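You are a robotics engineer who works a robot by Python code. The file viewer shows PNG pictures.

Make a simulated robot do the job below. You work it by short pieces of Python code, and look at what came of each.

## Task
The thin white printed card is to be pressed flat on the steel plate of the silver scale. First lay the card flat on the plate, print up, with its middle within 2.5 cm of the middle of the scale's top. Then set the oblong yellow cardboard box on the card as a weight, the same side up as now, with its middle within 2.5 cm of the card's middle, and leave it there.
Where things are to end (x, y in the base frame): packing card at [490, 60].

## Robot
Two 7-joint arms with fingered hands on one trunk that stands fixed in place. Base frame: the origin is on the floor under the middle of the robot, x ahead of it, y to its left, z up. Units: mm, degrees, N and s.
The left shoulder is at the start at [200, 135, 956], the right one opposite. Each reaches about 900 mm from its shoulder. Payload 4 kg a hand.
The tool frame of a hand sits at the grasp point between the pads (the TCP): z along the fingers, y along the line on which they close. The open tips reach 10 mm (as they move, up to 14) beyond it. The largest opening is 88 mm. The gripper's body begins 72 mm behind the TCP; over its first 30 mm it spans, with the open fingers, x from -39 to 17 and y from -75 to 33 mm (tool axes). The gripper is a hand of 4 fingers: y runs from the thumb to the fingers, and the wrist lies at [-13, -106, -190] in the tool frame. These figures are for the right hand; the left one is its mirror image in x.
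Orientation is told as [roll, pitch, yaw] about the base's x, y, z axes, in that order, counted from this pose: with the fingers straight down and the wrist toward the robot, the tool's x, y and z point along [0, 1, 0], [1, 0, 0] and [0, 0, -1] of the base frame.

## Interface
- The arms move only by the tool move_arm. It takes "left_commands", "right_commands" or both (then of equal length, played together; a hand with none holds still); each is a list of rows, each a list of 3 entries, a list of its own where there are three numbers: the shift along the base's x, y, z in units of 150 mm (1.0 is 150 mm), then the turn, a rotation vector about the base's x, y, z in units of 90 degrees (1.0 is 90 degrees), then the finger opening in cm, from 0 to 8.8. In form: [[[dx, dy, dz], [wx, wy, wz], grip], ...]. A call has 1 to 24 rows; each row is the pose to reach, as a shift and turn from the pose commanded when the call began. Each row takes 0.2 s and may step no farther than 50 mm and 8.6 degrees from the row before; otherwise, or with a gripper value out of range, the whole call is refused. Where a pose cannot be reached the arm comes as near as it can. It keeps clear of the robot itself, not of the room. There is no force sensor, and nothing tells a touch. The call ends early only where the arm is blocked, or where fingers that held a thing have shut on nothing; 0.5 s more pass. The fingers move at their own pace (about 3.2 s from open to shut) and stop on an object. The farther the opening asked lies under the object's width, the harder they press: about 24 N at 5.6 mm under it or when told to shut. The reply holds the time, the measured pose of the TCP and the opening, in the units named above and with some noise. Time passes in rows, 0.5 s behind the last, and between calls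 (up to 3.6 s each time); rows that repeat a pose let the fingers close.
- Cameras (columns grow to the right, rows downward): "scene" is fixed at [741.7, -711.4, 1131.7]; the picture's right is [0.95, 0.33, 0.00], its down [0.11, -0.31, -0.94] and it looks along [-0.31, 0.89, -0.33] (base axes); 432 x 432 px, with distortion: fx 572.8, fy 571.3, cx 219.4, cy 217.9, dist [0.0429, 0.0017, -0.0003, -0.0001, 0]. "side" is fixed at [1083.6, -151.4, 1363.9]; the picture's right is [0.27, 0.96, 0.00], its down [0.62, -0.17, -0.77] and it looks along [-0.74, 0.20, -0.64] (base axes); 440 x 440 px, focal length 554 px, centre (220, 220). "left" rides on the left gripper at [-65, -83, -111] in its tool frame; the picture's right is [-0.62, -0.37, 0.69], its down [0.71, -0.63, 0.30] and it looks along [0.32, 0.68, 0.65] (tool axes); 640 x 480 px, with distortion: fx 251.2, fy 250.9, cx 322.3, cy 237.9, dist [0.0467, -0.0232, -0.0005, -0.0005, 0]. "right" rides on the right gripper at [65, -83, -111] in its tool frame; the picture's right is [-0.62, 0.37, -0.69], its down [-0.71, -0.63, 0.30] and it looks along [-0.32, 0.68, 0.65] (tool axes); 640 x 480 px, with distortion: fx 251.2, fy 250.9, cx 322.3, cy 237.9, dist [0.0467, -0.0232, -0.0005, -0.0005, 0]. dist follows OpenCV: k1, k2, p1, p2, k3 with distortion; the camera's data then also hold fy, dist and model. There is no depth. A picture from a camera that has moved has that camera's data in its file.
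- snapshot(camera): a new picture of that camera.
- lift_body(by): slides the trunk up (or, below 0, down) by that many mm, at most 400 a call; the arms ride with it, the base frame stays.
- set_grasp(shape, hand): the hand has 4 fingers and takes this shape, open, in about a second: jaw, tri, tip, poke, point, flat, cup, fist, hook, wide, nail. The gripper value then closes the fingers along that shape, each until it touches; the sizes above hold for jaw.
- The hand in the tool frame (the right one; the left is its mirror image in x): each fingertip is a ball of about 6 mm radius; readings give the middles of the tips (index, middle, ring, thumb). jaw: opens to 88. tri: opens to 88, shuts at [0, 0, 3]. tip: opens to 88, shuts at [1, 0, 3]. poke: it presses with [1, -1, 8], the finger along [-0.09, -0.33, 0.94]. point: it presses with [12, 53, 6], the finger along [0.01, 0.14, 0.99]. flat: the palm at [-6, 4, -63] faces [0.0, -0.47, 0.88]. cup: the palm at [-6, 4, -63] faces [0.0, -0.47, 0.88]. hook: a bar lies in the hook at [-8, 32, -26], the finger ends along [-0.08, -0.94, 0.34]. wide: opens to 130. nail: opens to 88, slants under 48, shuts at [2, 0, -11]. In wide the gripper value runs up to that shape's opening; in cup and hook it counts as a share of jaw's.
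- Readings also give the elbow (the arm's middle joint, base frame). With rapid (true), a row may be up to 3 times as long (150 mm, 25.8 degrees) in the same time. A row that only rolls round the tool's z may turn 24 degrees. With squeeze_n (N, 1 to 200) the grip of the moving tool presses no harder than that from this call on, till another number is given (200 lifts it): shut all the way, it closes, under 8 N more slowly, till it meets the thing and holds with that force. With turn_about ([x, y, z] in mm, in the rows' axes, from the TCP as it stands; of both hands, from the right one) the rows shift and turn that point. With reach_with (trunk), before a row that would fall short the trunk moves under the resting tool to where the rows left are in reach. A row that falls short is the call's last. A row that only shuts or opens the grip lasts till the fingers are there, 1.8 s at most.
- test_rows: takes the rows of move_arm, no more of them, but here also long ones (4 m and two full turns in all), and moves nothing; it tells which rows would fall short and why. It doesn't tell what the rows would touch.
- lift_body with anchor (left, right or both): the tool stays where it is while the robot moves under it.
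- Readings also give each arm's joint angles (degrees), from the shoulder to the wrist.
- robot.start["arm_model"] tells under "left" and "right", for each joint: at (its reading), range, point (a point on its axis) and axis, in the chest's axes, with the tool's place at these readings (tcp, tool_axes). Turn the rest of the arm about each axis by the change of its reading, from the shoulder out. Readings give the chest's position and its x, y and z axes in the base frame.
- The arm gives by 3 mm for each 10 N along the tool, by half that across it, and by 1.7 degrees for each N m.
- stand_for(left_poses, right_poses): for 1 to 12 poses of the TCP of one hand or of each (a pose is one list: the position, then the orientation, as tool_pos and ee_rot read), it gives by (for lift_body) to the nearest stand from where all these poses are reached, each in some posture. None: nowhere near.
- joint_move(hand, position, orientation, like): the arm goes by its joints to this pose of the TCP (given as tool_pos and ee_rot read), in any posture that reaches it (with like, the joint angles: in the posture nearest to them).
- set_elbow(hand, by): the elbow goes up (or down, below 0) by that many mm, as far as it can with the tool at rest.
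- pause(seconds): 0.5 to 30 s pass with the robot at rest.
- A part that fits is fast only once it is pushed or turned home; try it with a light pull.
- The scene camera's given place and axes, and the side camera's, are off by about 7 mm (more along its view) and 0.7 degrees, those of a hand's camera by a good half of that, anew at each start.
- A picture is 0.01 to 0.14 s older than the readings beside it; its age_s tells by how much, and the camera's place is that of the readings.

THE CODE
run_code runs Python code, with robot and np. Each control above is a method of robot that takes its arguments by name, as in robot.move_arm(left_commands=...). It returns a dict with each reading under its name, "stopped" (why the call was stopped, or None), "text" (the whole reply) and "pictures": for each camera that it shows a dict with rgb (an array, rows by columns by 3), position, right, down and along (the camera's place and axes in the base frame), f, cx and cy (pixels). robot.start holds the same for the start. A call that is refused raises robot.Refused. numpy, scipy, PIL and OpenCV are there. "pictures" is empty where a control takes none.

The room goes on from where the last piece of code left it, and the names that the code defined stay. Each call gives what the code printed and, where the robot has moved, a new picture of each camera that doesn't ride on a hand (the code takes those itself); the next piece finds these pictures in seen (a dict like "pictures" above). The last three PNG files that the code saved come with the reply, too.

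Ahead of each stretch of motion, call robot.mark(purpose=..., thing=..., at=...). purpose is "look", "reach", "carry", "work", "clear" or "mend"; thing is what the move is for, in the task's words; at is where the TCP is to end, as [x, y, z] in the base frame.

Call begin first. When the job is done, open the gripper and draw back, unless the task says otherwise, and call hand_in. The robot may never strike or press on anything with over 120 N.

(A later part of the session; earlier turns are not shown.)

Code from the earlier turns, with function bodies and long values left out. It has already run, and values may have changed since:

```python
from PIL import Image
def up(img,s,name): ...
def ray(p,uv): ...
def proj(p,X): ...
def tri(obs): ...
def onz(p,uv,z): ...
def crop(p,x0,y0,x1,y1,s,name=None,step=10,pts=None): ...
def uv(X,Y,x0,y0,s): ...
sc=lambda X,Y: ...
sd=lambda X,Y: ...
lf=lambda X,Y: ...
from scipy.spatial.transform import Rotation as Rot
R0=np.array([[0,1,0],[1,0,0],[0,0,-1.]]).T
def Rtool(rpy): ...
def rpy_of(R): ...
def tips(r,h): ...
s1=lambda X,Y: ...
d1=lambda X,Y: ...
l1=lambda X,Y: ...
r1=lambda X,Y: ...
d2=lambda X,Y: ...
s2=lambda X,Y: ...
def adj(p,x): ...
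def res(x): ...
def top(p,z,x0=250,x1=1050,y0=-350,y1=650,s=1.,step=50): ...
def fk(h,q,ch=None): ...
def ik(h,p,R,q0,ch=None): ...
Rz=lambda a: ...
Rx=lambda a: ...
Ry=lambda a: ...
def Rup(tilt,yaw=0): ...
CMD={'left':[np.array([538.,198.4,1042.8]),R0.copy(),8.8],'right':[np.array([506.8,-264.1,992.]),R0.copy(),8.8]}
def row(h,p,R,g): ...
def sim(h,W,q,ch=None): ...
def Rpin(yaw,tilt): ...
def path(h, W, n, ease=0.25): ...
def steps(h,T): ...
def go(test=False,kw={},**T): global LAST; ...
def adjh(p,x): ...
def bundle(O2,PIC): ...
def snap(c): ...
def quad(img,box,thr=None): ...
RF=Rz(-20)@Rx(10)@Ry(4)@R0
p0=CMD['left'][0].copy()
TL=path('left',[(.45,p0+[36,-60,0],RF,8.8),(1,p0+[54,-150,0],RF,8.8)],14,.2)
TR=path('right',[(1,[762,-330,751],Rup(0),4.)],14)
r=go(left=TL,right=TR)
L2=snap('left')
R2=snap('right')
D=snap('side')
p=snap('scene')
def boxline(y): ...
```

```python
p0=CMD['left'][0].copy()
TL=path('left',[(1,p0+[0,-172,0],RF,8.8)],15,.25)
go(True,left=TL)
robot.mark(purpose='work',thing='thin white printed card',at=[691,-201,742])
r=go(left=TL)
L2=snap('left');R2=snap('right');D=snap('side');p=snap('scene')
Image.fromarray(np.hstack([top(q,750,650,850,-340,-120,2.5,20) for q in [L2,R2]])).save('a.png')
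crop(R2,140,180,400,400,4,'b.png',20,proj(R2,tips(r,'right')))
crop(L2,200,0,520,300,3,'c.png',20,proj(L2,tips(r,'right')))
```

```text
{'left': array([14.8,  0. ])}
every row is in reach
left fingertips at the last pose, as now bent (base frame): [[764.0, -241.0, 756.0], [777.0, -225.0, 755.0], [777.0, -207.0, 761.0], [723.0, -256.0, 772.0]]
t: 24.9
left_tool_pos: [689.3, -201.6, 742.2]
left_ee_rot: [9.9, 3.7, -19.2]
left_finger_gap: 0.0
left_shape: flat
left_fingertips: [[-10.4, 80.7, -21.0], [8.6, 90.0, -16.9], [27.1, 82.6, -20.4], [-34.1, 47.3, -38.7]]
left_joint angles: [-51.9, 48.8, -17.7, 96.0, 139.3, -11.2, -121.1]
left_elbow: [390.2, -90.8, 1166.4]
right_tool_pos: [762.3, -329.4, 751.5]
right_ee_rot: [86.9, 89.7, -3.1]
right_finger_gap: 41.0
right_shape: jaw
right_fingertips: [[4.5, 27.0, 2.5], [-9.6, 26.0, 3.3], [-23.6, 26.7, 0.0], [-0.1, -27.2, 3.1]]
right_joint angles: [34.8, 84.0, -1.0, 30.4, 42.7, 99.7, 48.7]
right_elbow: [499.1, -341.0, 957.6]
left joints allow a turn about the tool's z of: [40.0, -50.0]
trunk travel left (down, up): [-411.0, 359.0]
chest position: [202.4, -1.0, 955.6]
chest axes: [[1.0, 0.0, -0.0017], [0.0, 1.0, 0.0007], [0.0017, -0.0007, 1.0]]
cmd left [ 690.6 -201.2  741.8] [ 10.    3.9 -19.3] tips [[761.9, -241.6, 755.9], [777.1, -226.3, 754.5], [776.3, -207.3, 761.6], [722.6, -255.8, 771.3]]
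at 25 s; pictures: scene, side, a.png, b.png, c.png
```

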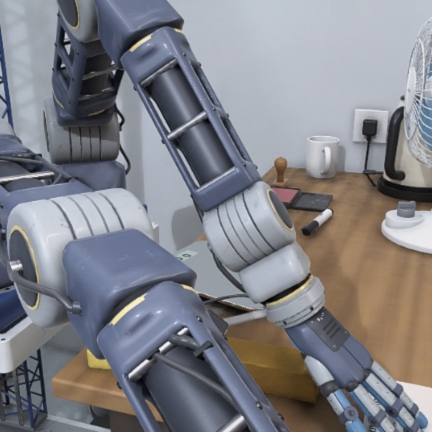

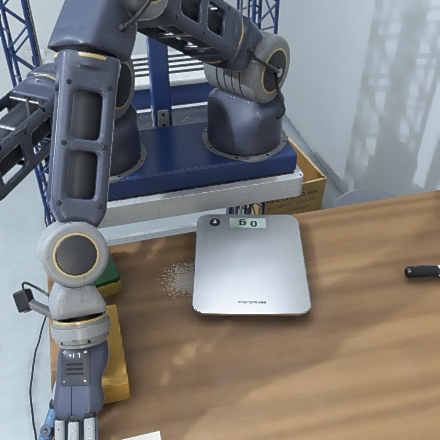

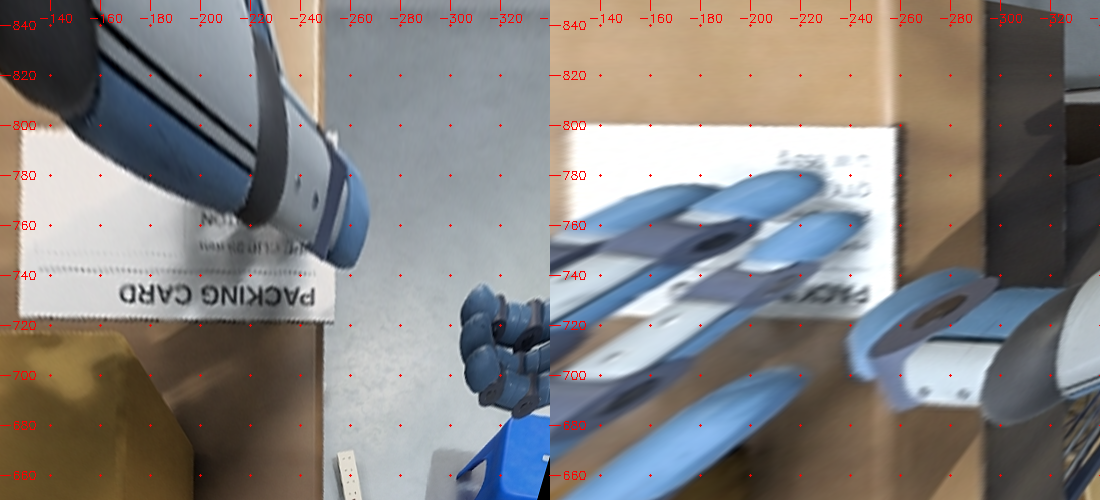

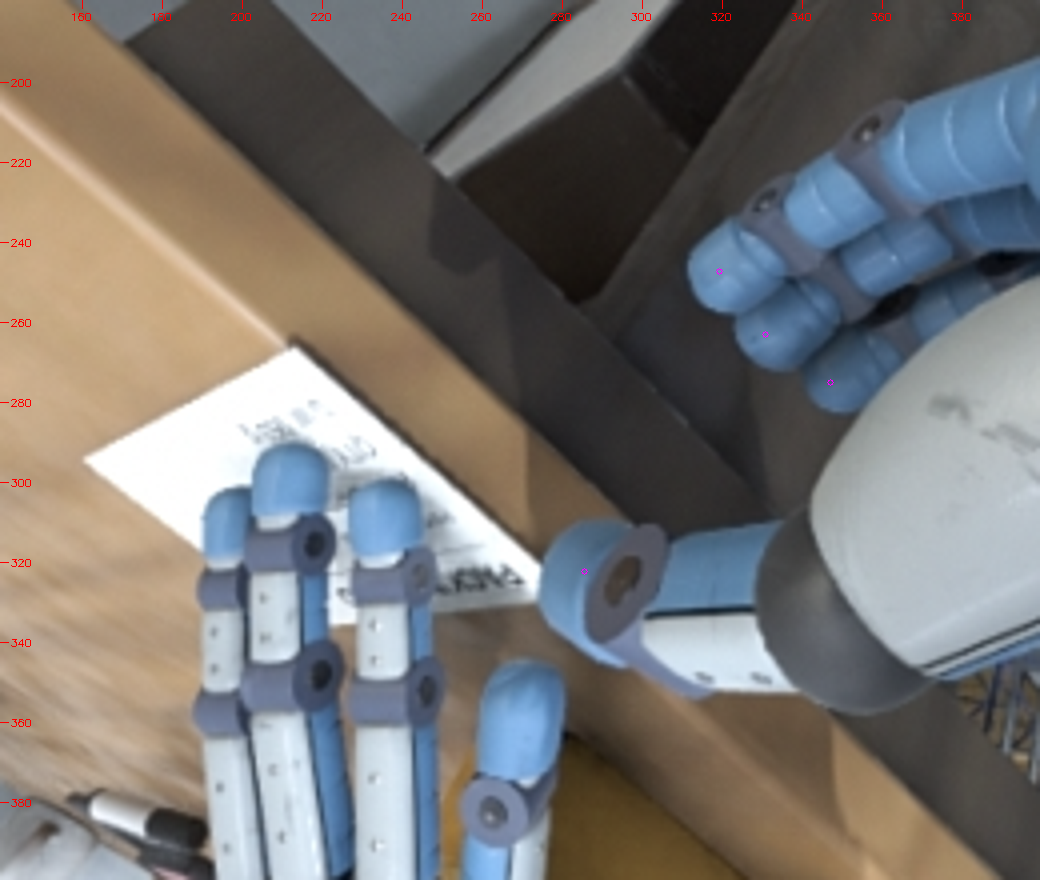

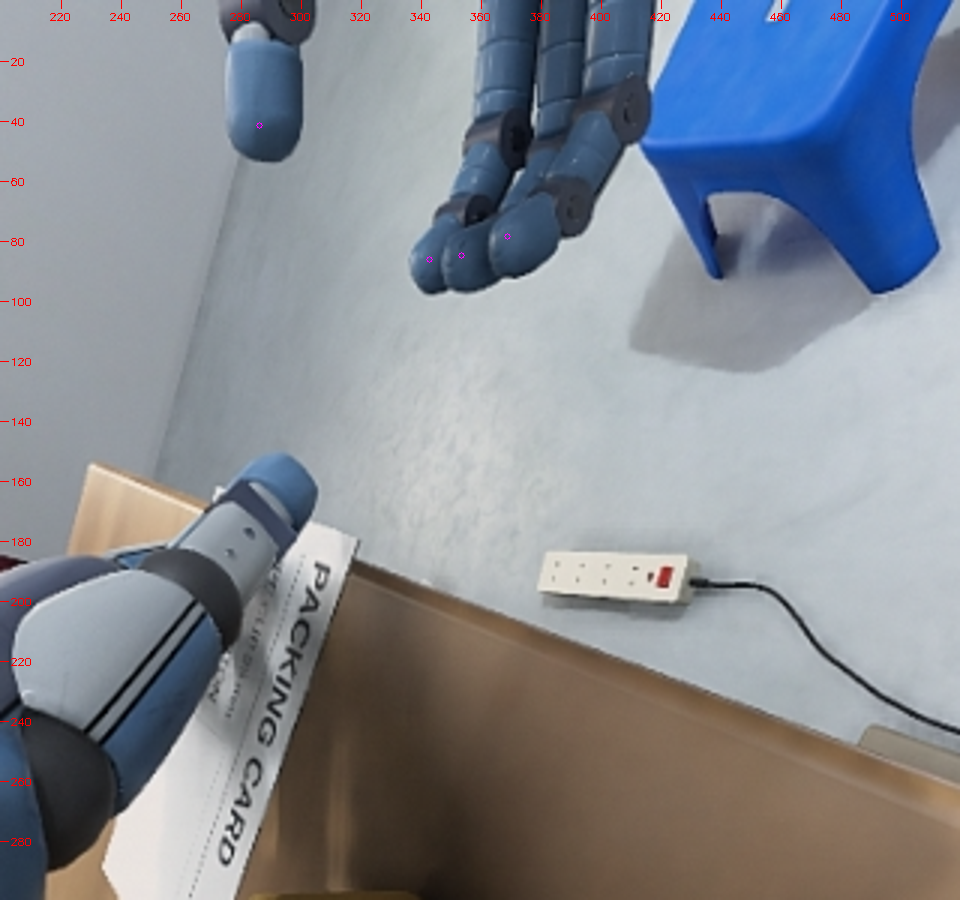

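```python
p0=CMD['left'][0].copy()
T=[(p0+np.array(d),RF,8.8) for d in [[0,0,4],[0,4,9],[0,16,12],[0,32,12],[0,45,10],[0,50,6],[0,50,2],[0,50,-.5],[0,49.5,-1],[0,47,-1],[0,42,-1],[0,36,-1],[0,30,-1],[0,24,-1],[0,19,-1],[0,16,-1],[0,15,-1]]]
robot.mark(purpose='mend',thing='thin white printed card',at=list(map(float,T[-1][0])))
r=go(left=T)
L2=snap('left');R2=snap('right')
Image.fromarray(np.hstack([top(q,750,650,850,-340,-120,2.5,20) for q in [L2,R2]])).save('a.png')
crop(R2,140,180,400,400,4,'b.png',20,proj(R2,tips(r,'right')))
crop(L2,200,0,520,300,3,'c.png',20,proj(L2,tips(r,'right')))
```

```text
t: 28.8
left_tool_pos: [690.4, -186.4, 742.5]
left_ee_rot: [9.8, 3.4, -19.0]
left_finger_gap: 80.6
left_shape: flat
left_fingertips: [[-10.6, 81.1, -21.6], [8.6, 89.3, -17.6], [27.1, 82.6, -20.4], [-34.1, 47.3, -38.7]]
left_joint angles: [-52.3, 48.1, -19.9, 98.5, 139.8, -8.7, -121.6]
left_elbow: [389.2, -88.3, 1172.3]
right_tool_pos: [762.3, -329.3, 751.7]
right_ee_rot: [86.2, 89.7, -3.9]
right_finger_gap: 41.0
right_shape: jaw
right_fingertips: [[4.5, 27.0, 2.5], [-9.6, 26.0, 3.3], [-23.6, 26.7, 0.0], [-0.1, -27.2, 3.1]]
right_joint angles: [34.8, 83.9, -1.0, 30.5, 42.7, 99.7, 48.7]
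right_elbow: [499.1, -341.0, 957.6]
left joints allow a turn about the tool's z of: [40.0, -60.0]
trunk travel left (down, up): [-411.0, 359.0]
chest position: [202.3, -1.0, 955.2]
chest axes: [[1.0, 0.0, -0.0016], [0.0, 1.0, 0.0006], [0.0016, -0.0006, 1.0]]
cmd left [ 690.6 -186.2  740.8] [ 10.    3.9 -19.3] tips [[763.4, -226.5, 757.1], [777.5, -210.6, 756.0], [777.3, -191.8, 762.3], [723.8, -240.4, 772.0]]
at 29 s; pictures: scene, side, a.png, b.png, c.png
```

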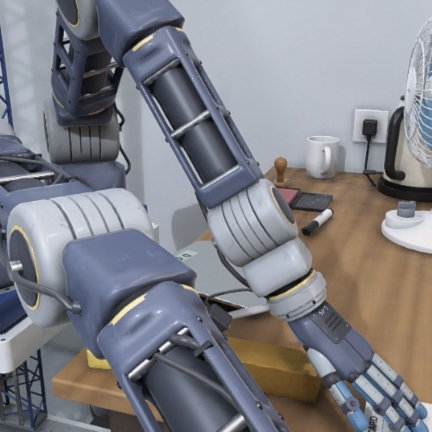

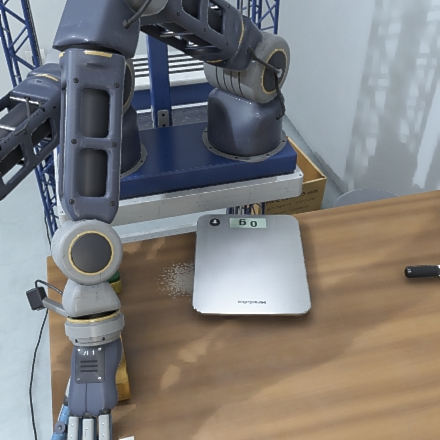

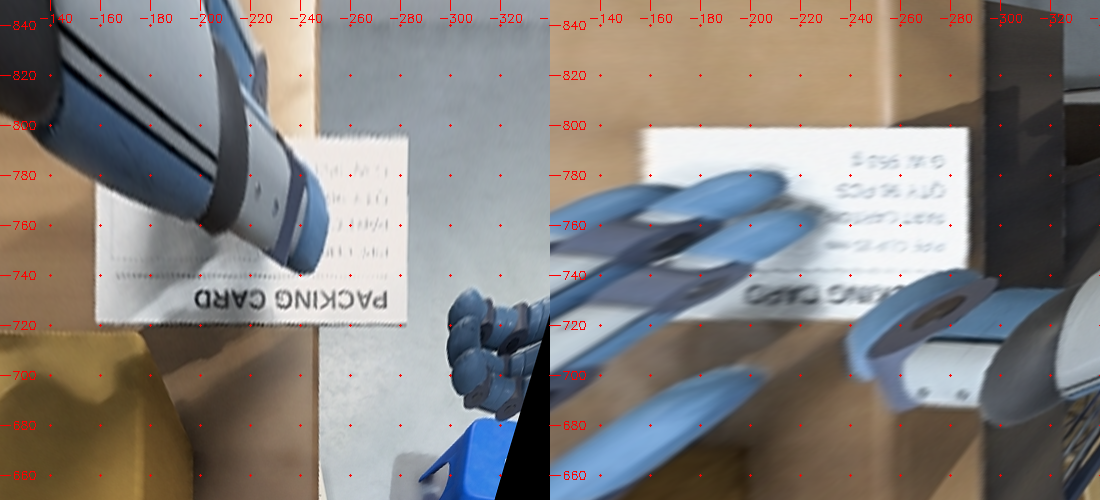

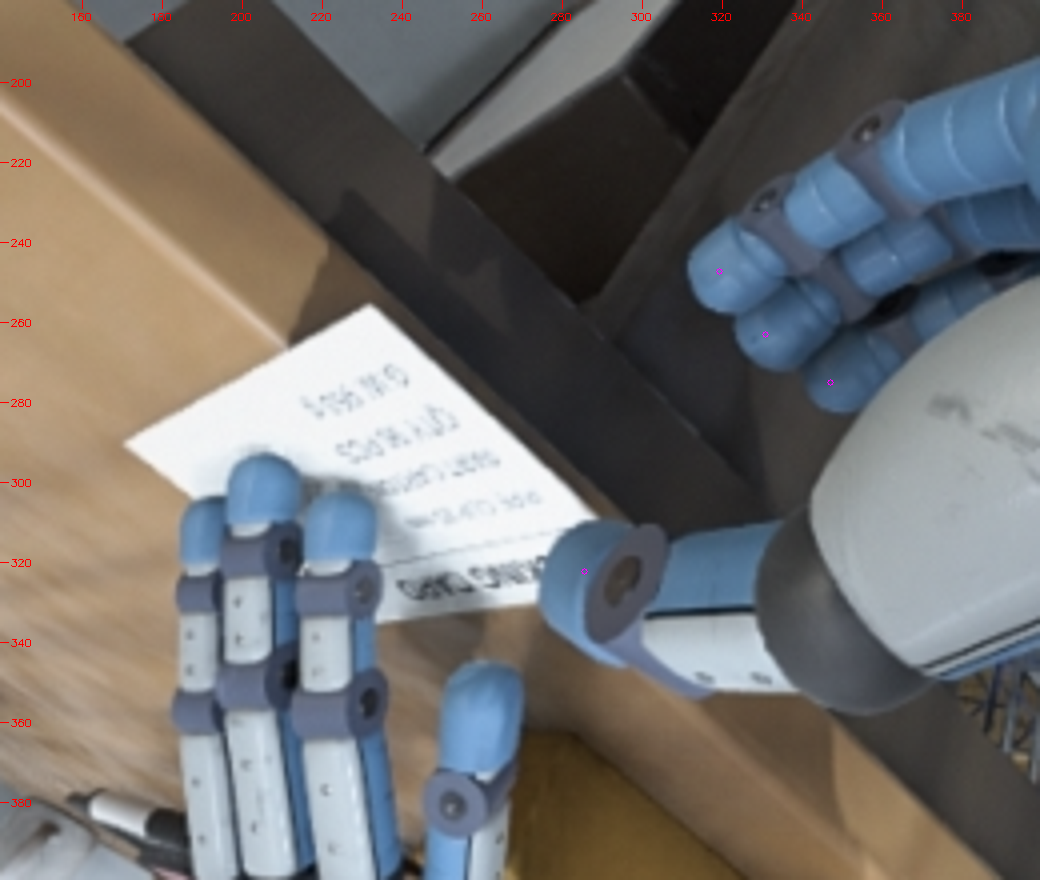

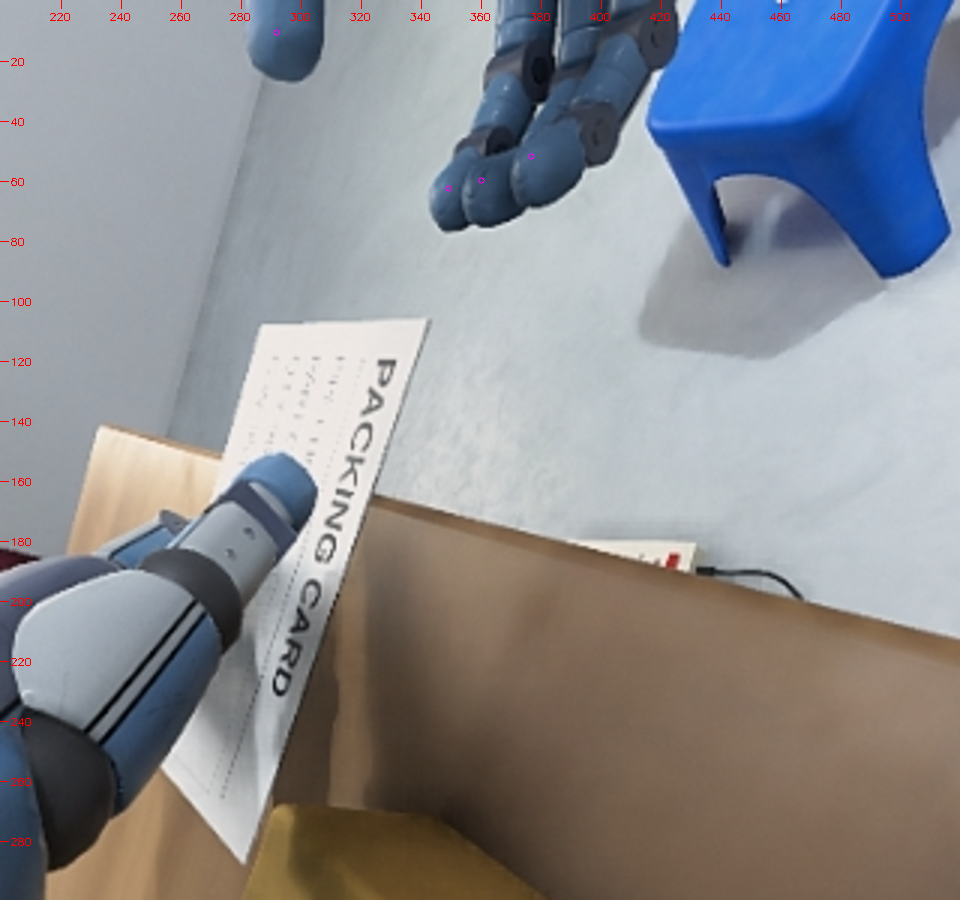

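```python
robot.mark(purpose='reach',thing='thin white printed card',at=[761,-272.5,749.3])
T=path('right',[(1,[761,-272.5,749.3],Rup(0),2.2)],8)
T+=[(T[-1][0],T[-1][1],0.)]
r=go(right=T,kw=dict(squeeze_n=10))
L2=snap('left');R2=snap('right')
crop(R2,180,180,420,400,4,'b.png',20,proj(R2,tips(r,'right')))
crop(L2,200,0,450,300,4,'c.png',20,proj(L2,tips(r,'right')))
```

```text
t: 32.0
left_tool_pos: [690.6, -186.6, 743.0]
left_ee_rot: [9.7, 3.4, -19.0]
left_finger_gap: 0.0
left_shape: flat
left_fingertips: [[-10.6, 81.1, -21.6], [8.4, 89.5, -15.6], [27.1, 82.6, -20.4], [-34.1, 47.3, -38.7]]
left_joint angles: [-52.4, 48.0, -20.0, 98.5, 139.8, -8.6, -121.6]
left_elbow: [389.2, -88.3, 1172.3]
right_tool_pos: [761.0, -272.0, 751.7]
right_ee_rot: [85.0, 89.6, -5.0]
right_finger_gap: 0.2
right_shape: jaw
right_fingertips: [[5.1, 3.2, 3.0], [-8.6, 3.8, 3.3], [-24.3, 3.3, 1.3], [-0.3, -6.3, 2.3]]
right_joint angles: [30.9, 74.4, 0.0, 52.1, 43.4, 88.2, 43.4]
right_elbow: [504.7, -317.1, 1016.6]
right joints allow a turn about the tool's z of: [20.0, -150.0]
trunk travel left (down, up): [-411.0, 359.0]
chest position: [202.4, -1.0, 955.2]
chest axes: [[1.0, 0.0, -0.0016], [0.0, 1.0, 0.0006], [0.0016, -0.0006, 1.0]]
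cmd right [ 761.  -272.5  749.3] [90. 90.  0.] tips [[766.1, -269.0, 748.5], [752.4, -268.7, 747.8], [736.7, -270.7, 748.2], [760.7, -269.7, 758.0]]
at 32 s; pictures: scene, side, b.png, c.png
```

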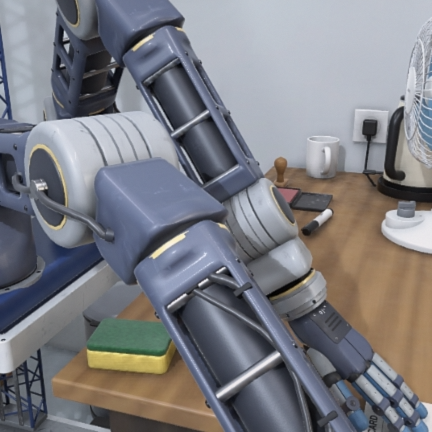

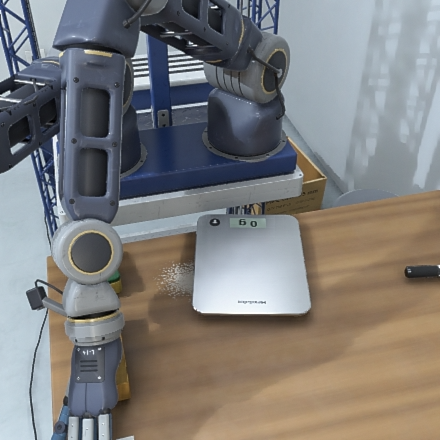

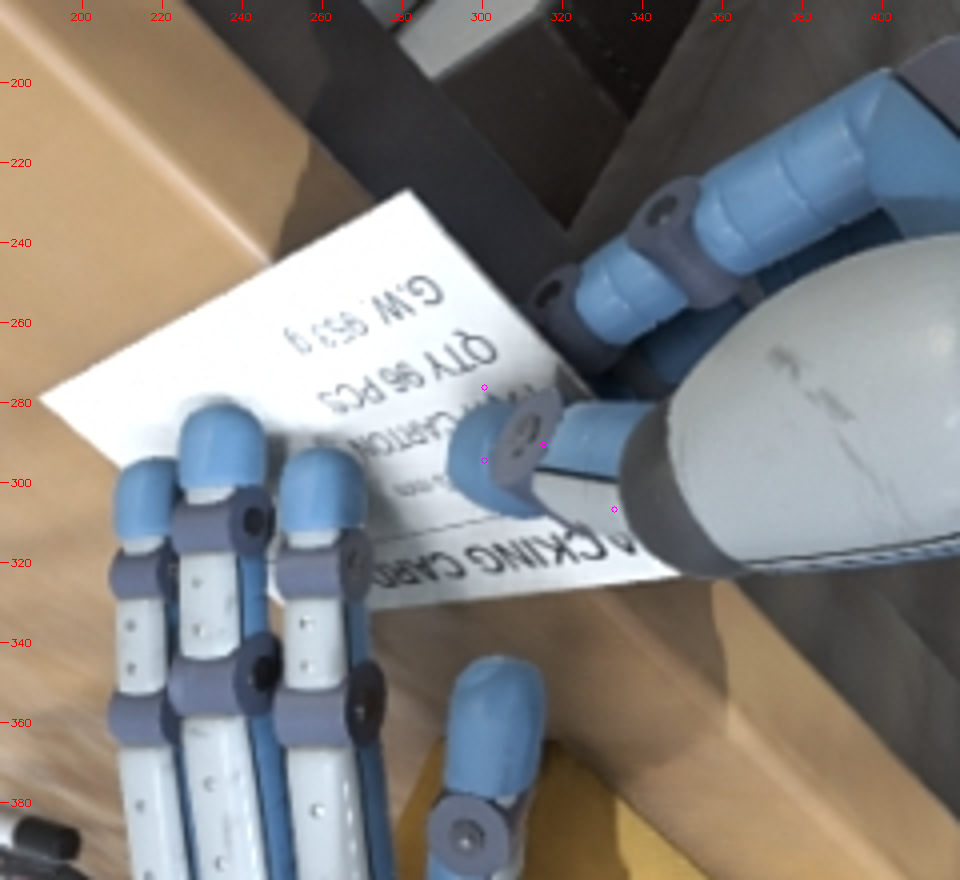

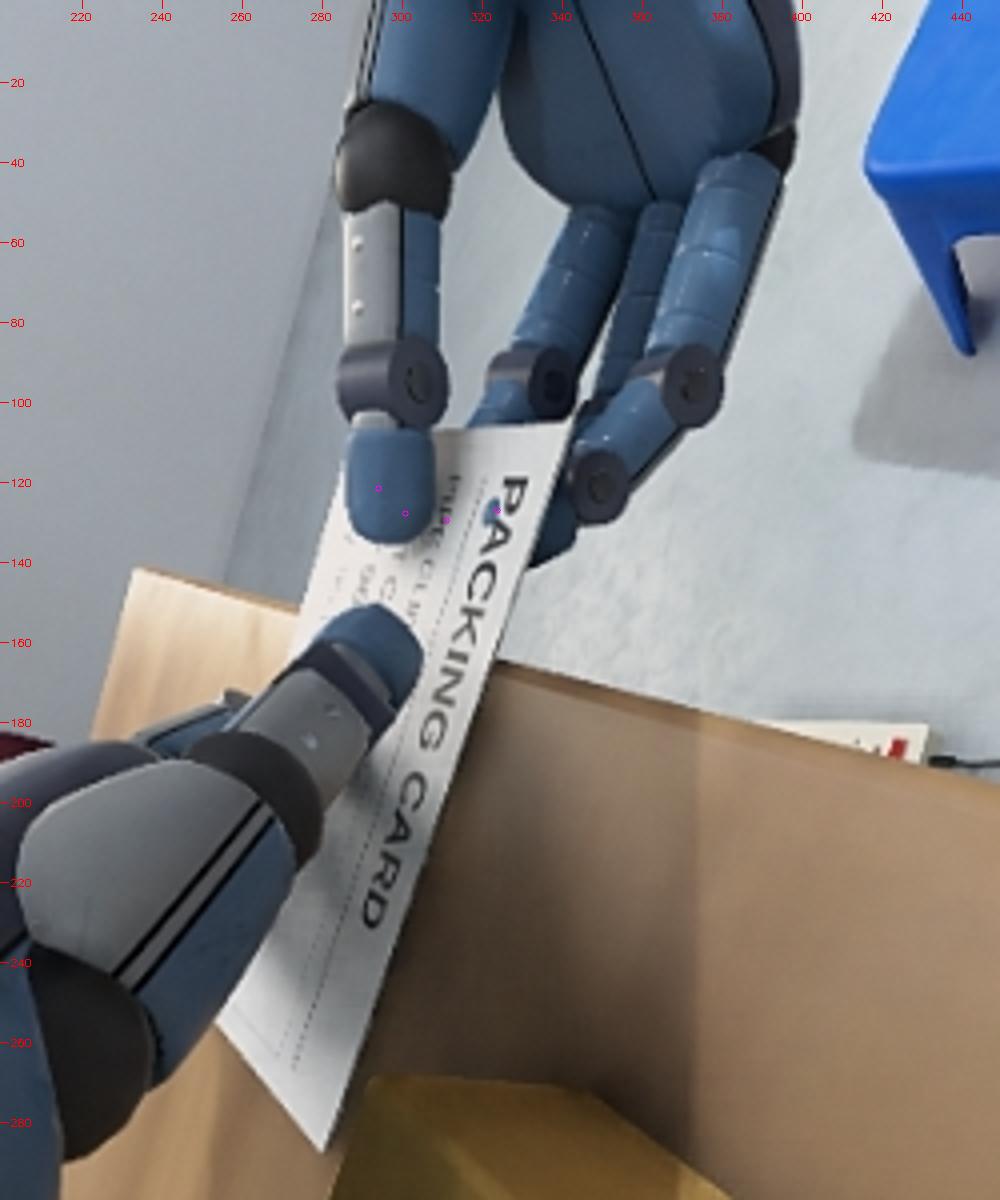

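```python
FT=np.array([[-10.4,82.6,-21.3],[9.2,90.0,-17.3],[27.1,82.6,-20.4],[-34.1,47.3,-38.7]])
def slerp(A,B,s): return Rot.from_rotvec(s*Rot.from_matrix(B@A.T).as_rotvec()).as_matrix()@A
RP=Rz(-105)@R0
p0=CMD['left'][0].copy()
wait=np.array([465,140,825.])-RP@FT[1]
print(wait)
TL=path('left',[(.13,p0+[-2,8,45],RF,8.8),(.55,[610,40,840],slerp(RF,RP,.5),8.8),(1,wait,RP,8.8)],22,.2)
pr=CMD['right'][0].copy()
TR=[(pr,Rup(0),0.)]*10+path('right',[(1,pr+[0,0,70],Rup(0),0.)],12)
go(True,left=TL,right=TR)
pin=np.array([448,68,780.])-RP@FT[1]
print(robot.test_rows(left_commands=[row('left',*w) for w in TL+[(pin,RP,8.8)]])['text'])
sim('left',[(w[0],w[1]) for w in TL[3::3]]+[(pin,RP)],np.array(r['left_joint angles']))
```

```text
[479.4 229.3 807.7]
{'left': array([39.2,  7.5]), 'right': array([7.5, 0. ])}
left hand would fall short: row 13, 14, 15, 16, 17, 18, 19, 20, 21, 22 (row 13: joint 7 at its end (1 is at the shoulder); short by 26.0 mm and 5.0 degrees; another posture of the arm reaches the last pose; with reach_with the robot looks for a place from which the rows are in reach)
left fingertips at the last pose, as now bent (base frame): [[448.0, 154.0, 829.0], [465.0, 141.0, 824.0], [484.0, 143.0, 828.0], [434.0, 193.0, 847.0]]
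right fingertips at the last pose, as now bent (base frame): [[766.0, -269.0, 816.0], [752.0, -269.0, 816.0], [737.0, -271.0, 817.0], [761.0, -270.0, 826.0]]
left hand would fall short: row 13, 14, 15, 16, 17, 18, 19, 20, 21, 22, 23 (row 13: joint 7 at its end (1 is at the shoulder); short by 26.0 mm and 5.0 degrees; another posture of the arm reaches the last pose; with reach_with the robot looks for a place from which the rows are in reach)
left fingertips at the last pose, as now bent (base frame): [[431.0, 82.0, 784.0], [448.0, 69.0, 779.0], [467.0, 71.0, 783.0], [417.0, 121.0, 802.0]]
left [ 689.  -179.9  781.7] [ -48.1   42.5  -14.7   99.   140.   -13.7 -126.4] 0.0 elbow [ 386.6  -59.5 1197.3] wrist [ 594.7 -168.7  977.7]
left [ 672.2 -125.4  814.1] [ -36.6   32.4   -7.1  110.   135.9   -7.4 -137.4] 0.0 elbow [ 382.2    4.9 1240.1] wrist [ 583.8  -96.7 1011. ]
left [635.2 -19.6 835.6] [  24.9   29.8   47.1  123.3  129.5   -8.  -171. ] 0.0 elbow [ 393.3  195.  1255.8] wrist [ 571.    45.4 1033.2]
left [595.4  68.3 839.6] [  57.7   92.   106.9  131.1   90.   -72.5 -171. ] 30.7 elbow [422.1 421.  953.6] wrist [ 540.6  133.8 1037.3]
left [550.4 141.3 833.5] [  46.   117.   139.2  137.1  101.3 -114.  -171. ] 100.8 elbow [449.2 358.3 817.1] wrist [ 492.9  173.7 1076.9]
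left [501.2 204.9 817.8] [  50.4  117.   145.   144.1  120.2 -114.  -171. ] 153.4 elbow [429.6 379.6 819.1] wrist [ 442.4  199.4 1085.3]
left [479.4 229.3 807.7] [  51.1  117.   146.   146.   127.2 -114.  -171. ] 174.1 elbow [426.3 382.8 819.4] wrist [ 430.1  201.2 1085. ]
left [462.4 157.3 762.7] [  44.8  117.   137.5  146.   117.8 -114.  -171. ] 155.6 elbow [454.  352.4 816.4] wrist [ 448.9  148.  1064.8]
at 32 s; pictures: scene, side
```

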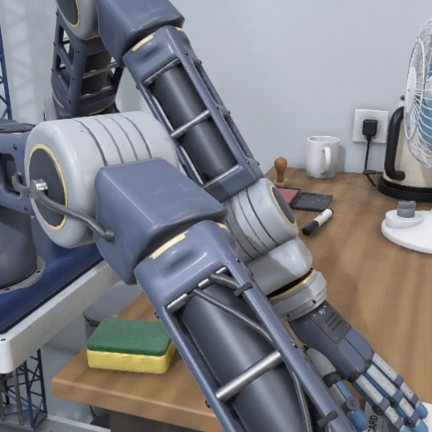

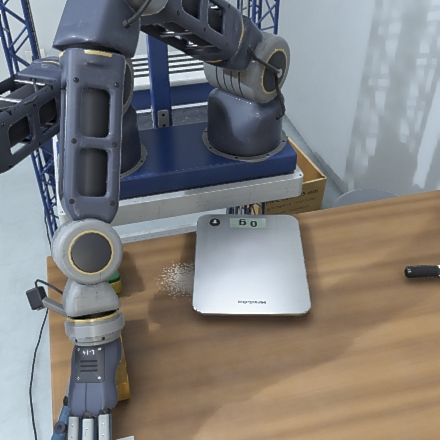

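```python
def mk(yaw_e,tilt_e,mid_yaw,mid_pitch,first):
    RP=Rz(yaw_e)@Ry(tilt_e)@R0
    wait=np.array([465,140,825.])-RP@FT[1];pin=np.array([448,68,780.])-RP@FT[1]
    Rm=Rz(mid_yaw)@Ry(mid_pitch)@R0
    TL=path('left',[(.2,p0+[-2,12,55],slerp(RF,Rm,first),8.8),(.55,[620,20,830],Rm,8.8),(1,wait,RP,8.8)],23,.15)
    return TL,pin,RP
for a in [(-105,0,-70,0,.35),(-95,-5,-70,0,.35),(-90,-10,-70,-5,.35),(-95,-5,-60,0,.35)]:
    TL,pin,RP=mk(*a)
    print(a,steps('left',TL),robot.test_rows(left_commands=[row('left',*w) for w in TL+[(pin,RP,8.8)]])['text'])
TL,pin,RP=mk(-95,-5,-70,0,.35)
sim('left',[(w[0],w[1]) for w in TL[1::3]]+[(pin,RP)],np.array(r['left_joint angles']))
```

```text
(-105, 0, -70, 0, 0.35) (np.float64(37.532606343203724), np.float64(5.012082459952673)) left hand would fall short: row 12, 13, 14, 15, 16, 17, 18, 19, 20, 21, 22, 23, 24 (row 12: joint 7 at its end (1 is at the shoulder); short by 11.0 mm and 3.0 degrees; another posture of the arm reaches the last pose; with reach_with the robot looks for a place from which the rows are in reach)
left fingertips at the last pose, as now bent (base frame): [[431.0, 82.0, 784.0], [448.0, 69.0, 779.0], [467.0, 71.0, 783.0], [417.0, 121.0, 802.0]]
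(-95, -5, -70, 0, 0.35) (np.float64(37.515461892416454), np.float64(5.192003437893123)) left hand would fall short: row 12, 13, 14, 15, 16, 17, 18, 19, 20, 21, 22, 23, 24 (row 12: joint 7 at its end (1 is at the shoulder); short by 20.0 mm and 3.0 degrees; another posture of the arm reaches the last pose; with reach_with the robot looks for a place from which the rows are in reach)
left fingertips at the last pose, as now bent (base frame): [[429.0, 79.0, 783.0], [447.0, 69.0, 779.0], [466.0, 75.0, 783.0], [408.0, 116.0, 798.0]]
(-90, -10, -70, -5, 0.35) (np.float64(37.53365007882164), np.float64(5.4389318894033805)) left hand would fall short: row 12, 13, 14, 15, 16, 17, 18, 19, 20, 21, 22, 23, 24 (row 12: joint 7 at its end (1 is at the shoulder); short by 27.0 mm and 3.0 degrees; another posture of the arm reaches the last pose; with reach_with the robot looks for a place from which the rows are in reach)
left fingertips at the last pose, as now bent (base frame): [[428.0, 77.0, 783.0], [447.0, 69.0, 779.0], [465.0, 76.0, 782.0], [404.0, 114.0, 794.0]]
(-95, -5, -60, 0, 0.35) (np.float64(37.515461892416454), np.float64(3.9746682962313433)) left hand would fall short: row 14, 15, 16, 17, 18, 19, 20, 21, 22, 23, 24 (row 14: joint 7 at its end (1 is at the shoulder); short by 24.0 mm and 3.0 degrees; another posture of the arm reaches the last pose; with reach_with the robot looks for a place from which the rows are in reach)
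left fingertips at the last pose, as now bent (base frame): [[429.0, 79.0, 783.0], [447.0, 69.0, 779.0], [466.0, 75.0, 783.0], [408.0, 116.0, 798.0]]
left [ 690.5 -185.8  752.5] [ -48.4   46.1  -15.6   98.7  138.4   -8.8 -125.7] 0.0 elbow [ 395.9  -71.1 1179.7] wrist [ 597.9 -167.7  948.6]
left [ 689.  -176.8  791.3] [ -31.6   39.1    2.2  101.7  134.4   -7.9 -140.7] 0.0 elbow [ 416.9   -0.4 1211.9] wrist [ 606.9 -131.4  987.7]
left [ 674.9 -127.2  813.5] [   0.4   37.4   33.   108.8  131.5   -8.6 -163.2] 0.0 elbow [ 443.4  116.7 1222.9] wrist [ 612.8  -53.2 1008.6]
left [639.2 -24.9 827.9] [  46.3   72.2   88.2  118.3   99.   -44.6 -171. ] 0.0 elbow [ 463.6  357.9 1064.7] wrist [ 603.7   71.8 1019.7]
left [599.7  58.2 829.4] [  56.7   93.5  104.9  131.9   90.   -67.9 -171. ] 61.5 elbow [427.3 416.7 943.4] wrist [ 539.9  125.8 1022.2]
left [551.4 130.6 823.8] [  48.9  117.   135.2  137.2  100.5 -107.2 -171. ] 109.1 elbow [438.4 368.8 815.5] wrist [ 497.1  174.2 1064.9]
left [494.1 198.  810.2] [  52.3  117.   145.6  141.6  118.3 -114.  -171. ] 143.9 elbow [421.1 387.3 819.3] wrist [ 450.7  215.6 1089.7]
left [463.5 228.6 799.9] [  56.2  117.   146.   145.2  124.2 -114.  -171. ] 160.4 elbow [403.4 401.9 819.4] wrist [ 427.1  223.6 1086.1]
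left [446.5 156.6 754.9] [  54.2  117.   129.6  146.   110.9 -105.4 -171. ] 149.7 elbow [417.2 387.4 813.1] wrist [ 456.   165.5 1042.8]
at 32 s; pictures: scene, side
```

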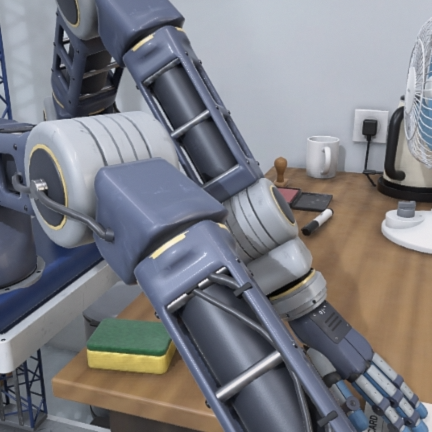

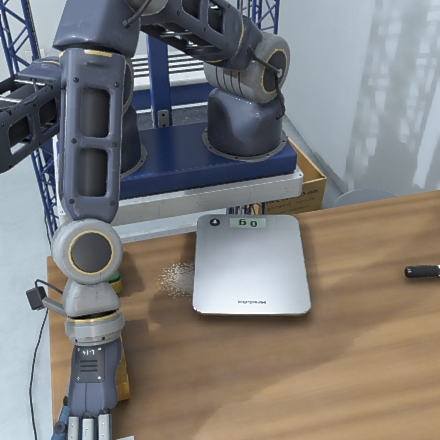

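```python
for a in [(-100,-3,-50,20,.35),(-100,-3,-50,30,.35),(-100,-3,-35,30,.35),(-100,-3,-20,30,.35),(-95,-5,-35,20,.35),(-90,-10,-35,30,.35)]:
    TL,pin,RP=mk(*a)
    print(a,np.round(steps('left',TL),1),robot.test_rows(left_commands=[row('left',*w) for w in TL+[(pin,RP,8.8)]])['text'][:230])
TL,pin,RP=mk(-100,-3,-35,25,.35)
q0=np.array(r['left_joint angles'])
sim('left',[(w[0],w[1]) for w in TL[1::3]]+[(pin,RP)],q0)
q1,e=ik('left',TL[-1][0],RP,np.array([50,40,40,135,20,40,-130.]));print(q1,e)
for s in np.linspace(0,1,8):
    a,b,pts=fk('left',q0+(q1-q0)*s);print(a,rpy_of(b),a+b@FT[1],pts[3])
```

```text
(-100, -3, -50, 20, 0.35) [37.5  7.5] left hand would fall short: row 16, 17, 18, 19, 20, 21, 22, 23, 24 (row 16: joint 7 at its end (1 is at the shoulder); short by 16.0 mm and 3.0 degrees; another posture of the arm reaches the last pose; with reach_with the robot l
(-100, -3, -50, 30, 0.35) [37.5  8.4] left hand would fall short: row 16, 17, 18, 19, 20, 21, 22, 23, 24 (row 16: joint 6, 7 at its end (1 is at the shoulder); short by 5.0 mm and 1.0 degrees; another posture of the arm reaches the last pose; with reach_with the robot
(-100, -3, -35, 30, 0.35) [37.5 10.9] left hand would fall short: row 18, 19, 20, 21, 22, 23, 24 (row 18: joint 2, 6, 7 at its end (1 is at the shoulder); short by 18.0 mm and 6.0 degrees; another posture of the arm reaches the last pose; with reach_with the robot loo
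(-100, -3, -20, 30, 0.35) [37.5 13.8] left hand would fall short: row 19, 20, 21, 22, 23, 24 (row 19: joint 2, 7 at its end (1 is at the shoulder); short by 22.0 mm and 10.0 degrees; another posture of the arm reaches the last pose; with reach_with the robot looks for
(-95, -5, -35, 20, 0.35) [37.5  9.6] left hand would fall short: row 18, 19, 20, 21, 22, 23, 24 (row 18: joint 7 at its end (1 is at the shoulder); short by 24.0 mm and 7.0 degrees; another posture of the arm reaches the last pose; with reach_with the robot looks for
(-90, -10, -35, 30, 0.35) [37.5 10.2] left hand would fall short: row 18, 19, 20, 21, 22, 23, 24 (row 18: joint 2, 7 at its end (1 is at the shoulder); short by 9.0 mm and 3.0 degrees; another posture of the arm reaches the last pose; with reach_with the robot looks f
left [ 690.5 -185.8  752.5] [ -47.2   46.3  -13.7   97.2  140.   -12.4 -126.2] 0.0 elbow [ 399.9  -68.5 1178.6] wrist [ 601.1 -173.5  950.6]
left [ 689.  -176.8  791.3] [ -33.3   41.4    2.6   94.7  144.7  -22.6 -141.6] 0.0 elbow [ 421.   -12.6 1201.5] wrist [ 620.3 -161.   997.2]
left [ 674.7 -127.2  813.5] [ -18.6   37.4   15.1   97.6  151.6  -29.2 -157.5] 0.0 elbow [ 431.    47.  1220.1] wrist [ 634.9 -109.8 1026.8]
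left [639.  -24.9 827.9] [   6.    32.5   31.9  108.3  152.6  -33.2 -171. ] 0.0 elbow [ 420.3  138.5 1242.8] wrist [ 627.7   -7.1 1044.6]
left [600.2  58.3 829.5] [  39.9   37.5   61.4  119.3  134.5  -36.9 -171. ] 0.0 elbow [ 399.7  259.7 1230.6] wrist [ 595.4   83.7 1045.7]
left [554.1 130.9 824.8] [  59.9  105.3  115.8  128.2   94.6  -98.9 -171. ] 0.1 elbow [405.3 422.5 876. ] wrist [ 552.9  185.4 1035.5]
left [500.1 198.5 812.5] [  56.6  117.   137.   140.6  111.6 -114.  -171. ] 111.4 elbow [404.7 399.2 816.2] wrist [ 468.8  210.2 1068.4]
left [471.4 229.2 803. ] [  53.8  117.   146.   145.9  125.6 -114.  -171. ] 167.5 elbow [414.6 392.9 819.4] wrist [ 427.4  212.  1085.1]
left [454.4 157.2 758. ] [  49.5  117.   133.8  146.   114.4 -109.8 -171. ] 154.3 elbow [436.2 370.7 814.9] wrist [ 452.4  157.1 1055. ]
[  64.6   32.2   36.6  127.6   15.    53.  -140. ] 0.0026615898271407194
[ 689.5 -186.9  744.7] [  9.8   3.2 -19. ] [ 777.4 -210.8  758.2] [ 387.2  -87.9 1170.9]
[ 718.5 -109.4  736.1] [  9.6   4.9 -28.5] [ 801.7 -147.6  747. ] [ 434.1  -24.1 1181.3]
[722.6 -40.4 734.5] [  7.3   5.3 -39.2] [797.7 -92.8 744.5] [ 460.2   48.  1191.8]
[705.4  20.9 741.1] [  4.5   3.8 -50.8] [769.  -44.7 753. ] [ 464.4  121.8 1202.5]
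[669.5  76.6 754.5] [  2.4   1.1 -62.8] [718.3   0.1 770.5] [ 448.1  190.9 1213.2]
[617.  128.9 771.6] [  1.5  -1.6 -75.1] [648.5  44.7 791.7] [ 414.2  249.8 1223.9]
[550.  179.6 788.4] [  1.2  -3.1 -87.6] [562.6  91.1 810.8] [ 367.2  294.2 1234.5]
[471.4 229.2 803. ] [  -0.   -3. -100.] [465. 140. 825.] [ 312.5  321.6 1244.8]
at 32 s; pictures: scene, side
```

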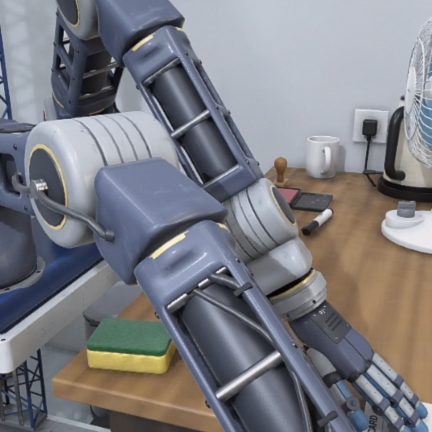

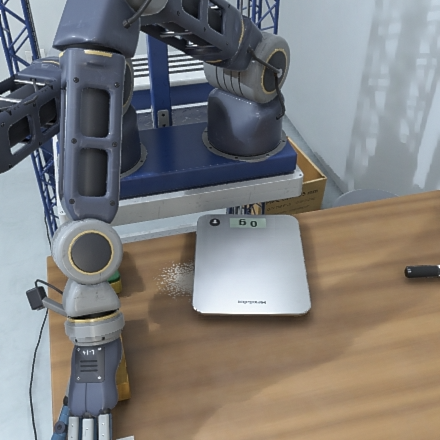

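```python
RP=Rz(-100)@Ry(-3)@R0
wait=np.array([460,125,835.])-RP@FT[1];pin=np.array([448,68,780.])-RP@FT[1]
q1,e=ik('left',wait,RP,np.array([55,38,38,132,20,45,-135.]));print(q1,e)
sim('left',[(pin,RP)],q1)
robot.mark(purpose='clear',thing='thin white printed card',at=list(map(float,wait)))
r=go(left=path('left',[(.4,p0+[-1,4,35],RF,8.8),(1,p0+[-20,45,95],RF,8.8)],7))
q0=np.array(r['left_joint angles'])
for s in np.linspace(0,1,8):
    a,b,pts=fk('left',q0+(q1-q0)*s);print(a,rpy_of(b),a+b@FT[1],pts[3],pts[5])
R2=snap('right');crop(R2,160,180,420,400,4,'b.png',20,proj(R2,tips(r,'right')))
```

```text
[  63.8   29.2   37.   129.8   17.6   52.9 -140.6] 0.0017618069089917394
left [454.4 157.2 758. ] [  57.7   36.9   37.7  137.6   20.1   36.  -140.3] 0.0 elbow [ 346.9  325.8 1226. ] wrist [486.9 269.  942. ]
t: 33.9
left_tool_pos: [669.4, -141.2, 835.6]
left_ee_rot: [9.8, 4.0, -19.2]
left_finger_gap: 80.7
left_shape: flat
left_fingertips: [[-10.4, 80.3, -20.3], [8.4, 89.5, -15.6], [27.1, 82.6, -20.4], [-34.1, 47.3, -38.7]]
left_joint angles: [-45.4, 31.6, -13.4, 107.1, 140.3, -15.3, -130.9]
left_elbow: [361.2, -13.9, 1245.0]
right_tool_pos: [760.2, -272.7, 751.5]
right_ee_rot: [88.4, 89.7, -1.9]
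right_finger_gap: 0.2
right_shape: jaw
right_fingertips: [[6.5, 3.4, 2.5], [-8.6, 3.8, 3.3], [-23.3, 3.5, -0.3], [0.0, -4.9, 3.3]]
right_joint angles: [30.9, 74.3, 0.0, 52.1, 43.5, 88.2, 43.5]
right_elbow: [504.7, -317.1, 1016.6]
left joints allow a turn about the tool's z of: [30.0, -70.0]
trunk travel left (down, up): [-411.0, 359.0]
chest position: [202.4, -0.9, 955.4]
chest axes: [[1.0, 0.0, -0.0017], [0.0, 1.0, 0.0006], [0.0017, -0.0006, 1.0]]
cmd left [ 670.6 -141.2  835.8] [ 10.    3.9 -19.3] tips [[741.7, -180.9, 848.2], [756.7, -165.6, 846.1], [756.5, -146.9, 854.5], [702.9, -195.4, 864.6]]
[ 669.  -140.3  836.9] [  9.8   3.8 -19.2] [ 757.  -164.4  849.5] [ 359.7  -15.3 1243.7] [ 574.6 -128.5 1032.7]
[703.5 -75.5 825.8] [ 12.4   2.4 -29. ] [ 785.4 -114.9  840.9] [ 391.1   29.9 1244.6] [ 604.1  -53.  1018.2]
[713.  -17.  815.7] [ 13.1   2.1 -40. ] [785.7 -71.3 831.3] [ 409.7   81.2 1245.8] [ 617.6   23.1 1007.2]
[699.3  35.4 807.9] [ 12.    1.9 -51.7] [759.6 -32.3 823.8] [ 414.5  135.  1247.2] [616.3  96.9 999.6]
[664.5  82.8 803.8] [  9.7   1.1 -63.9] [709.8   4.4 820.6] [ 405.5  187.7 1249. ] [601.9 165.9 995.1]
[611.8 127.2 803.7] [  6.9  -0.1 -76.1] [640.2  41.6 822.2] [ 383.5  235.9 1250.9] [576.2 227.9 993.4]
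[544.5 170.5 807. ] [  3.8  -1.6 -88.2] [555.3  81.4 827.4] [ 350.3  276.2 1253.2] [541.2 281.7 994.2]
[466.4 214.2 813. ] [  -0.   -3. -100.] [460. 125. 835.] [ 308.5  306.3 1255.6] [498.9 326.  997. ]
at 34 s; pictures: scene, side, b.png
```

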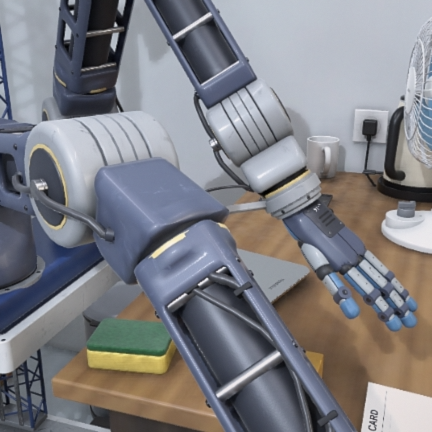

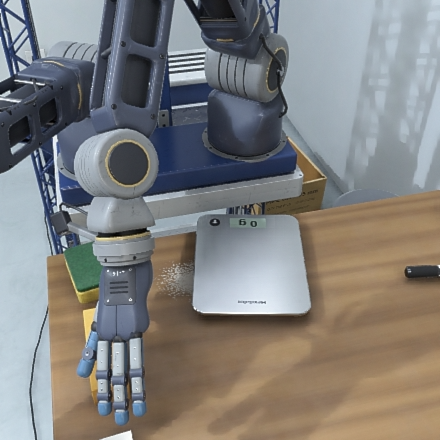

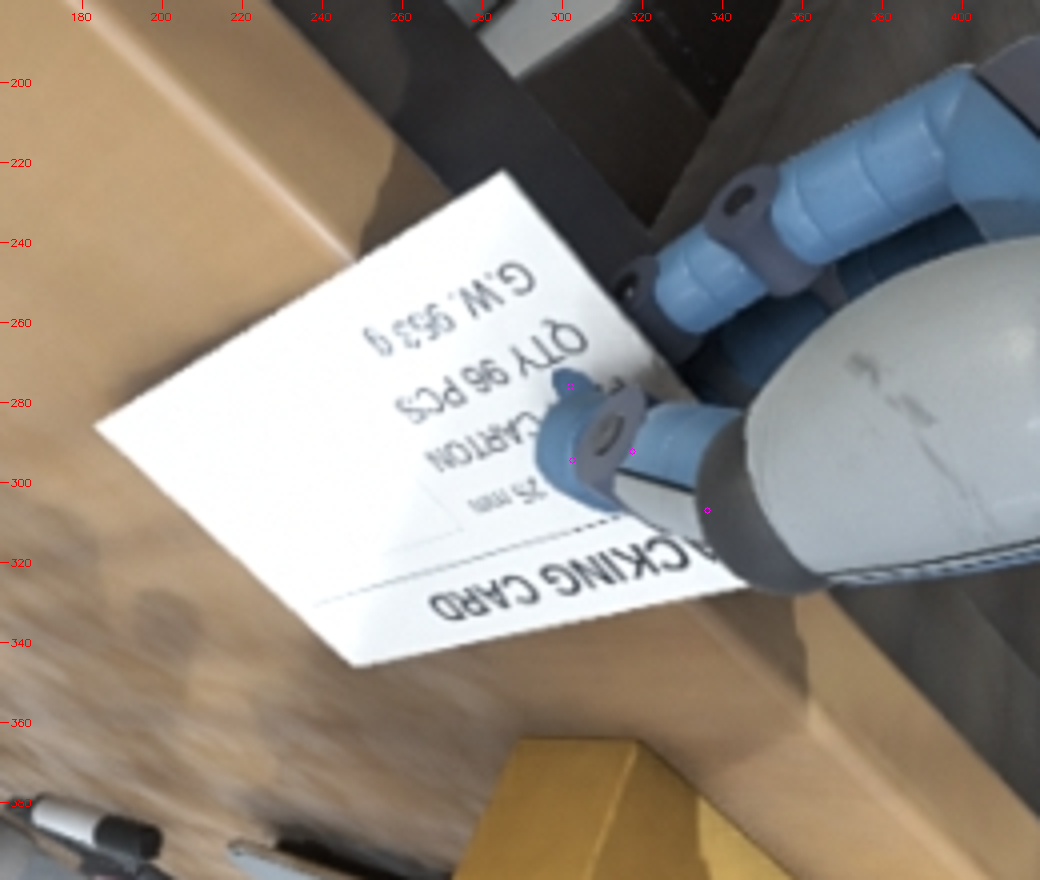

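```python
robot.mark(purpose='clear',thing='thin white printed card',at=list(map(float,wait)))
r=robot.joint_move(hand='left',position=list(map(float,wait)),orientation=list(map(float,rpy_of(RP))),like=list(map(float,q1)));print(r['text'])
CMD['left']=[wait.copy(),RP,8.8]
pr=CMD['right'][0].copy()
TR=path('right',[(.2,pr+[0,3,65],Rup(0,0),0.),(.62,[660,-85,860],Rup(6,40),0.),(1,[537,45,835],Rup(17,75),0.)],24,.2)
go(True,right=TR)
R2=snap('right');crop(R2,160,180,420,400,4,'b.png',20,proj(R2,tips(r,'right')))
```

```text
t: 38.2
left_tool_pos: [466.6, 213.7, 812.2]
left_ee_rot: [0.2, -3.2, -100.1]
left_finger_gap: 80.7
left_shape: flat
left_fingertips: [[-10.4, 80.3, -20.3], [8.4, 89.5, -15.6], [27.1, 82.6, -20.4], [-34.1, 47.3, -38.7]]
left_joint angles: [64.4, 29.2, 37.3, 130.2, 17.6, 52.7, -141.1]
left_elbow: [307.0, 309.5, 1256.5]
right_tool_pos: [760.1, -272.4, 751.2]
right_ee_rot: [82.8, 89.7, -7.3]
right_finger_gap: 0.2
right_shape: jaw
right_fingertips: [[3.9, 3.6, 2.3], [-9.5, 3.7, 3.8], [-23.0, 1.8, -0.1], [0.0, -4.9, 3.3]]
right_joint angles: [30.9, 74.4, 0.0, 52.0, 43.5, 88.2, 43.5]
right_elbow: [504.7, -317.1, 1016.6]
trunk travel left (down, up): [-411.0, 359.0]
chest position: [202.3, -0.5, 955.3]
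chest axes: [[1.0, 0.0, -0.0016], [0.0, 1.0, 0.0001], [0.0016, -0.0001, 1.0]]
{'right': array([33.8,  6.5])}
every row is in reach
right fingertips at the last pose, as now bent (base frame): [[536.0, 49.0, 831.0], [532.0, 37.0, 831.0], [532.0, 23.0, 834.0], [534.0, 46.0, 840.0]]
at 38 s; pictures: scene, side, b.png
```

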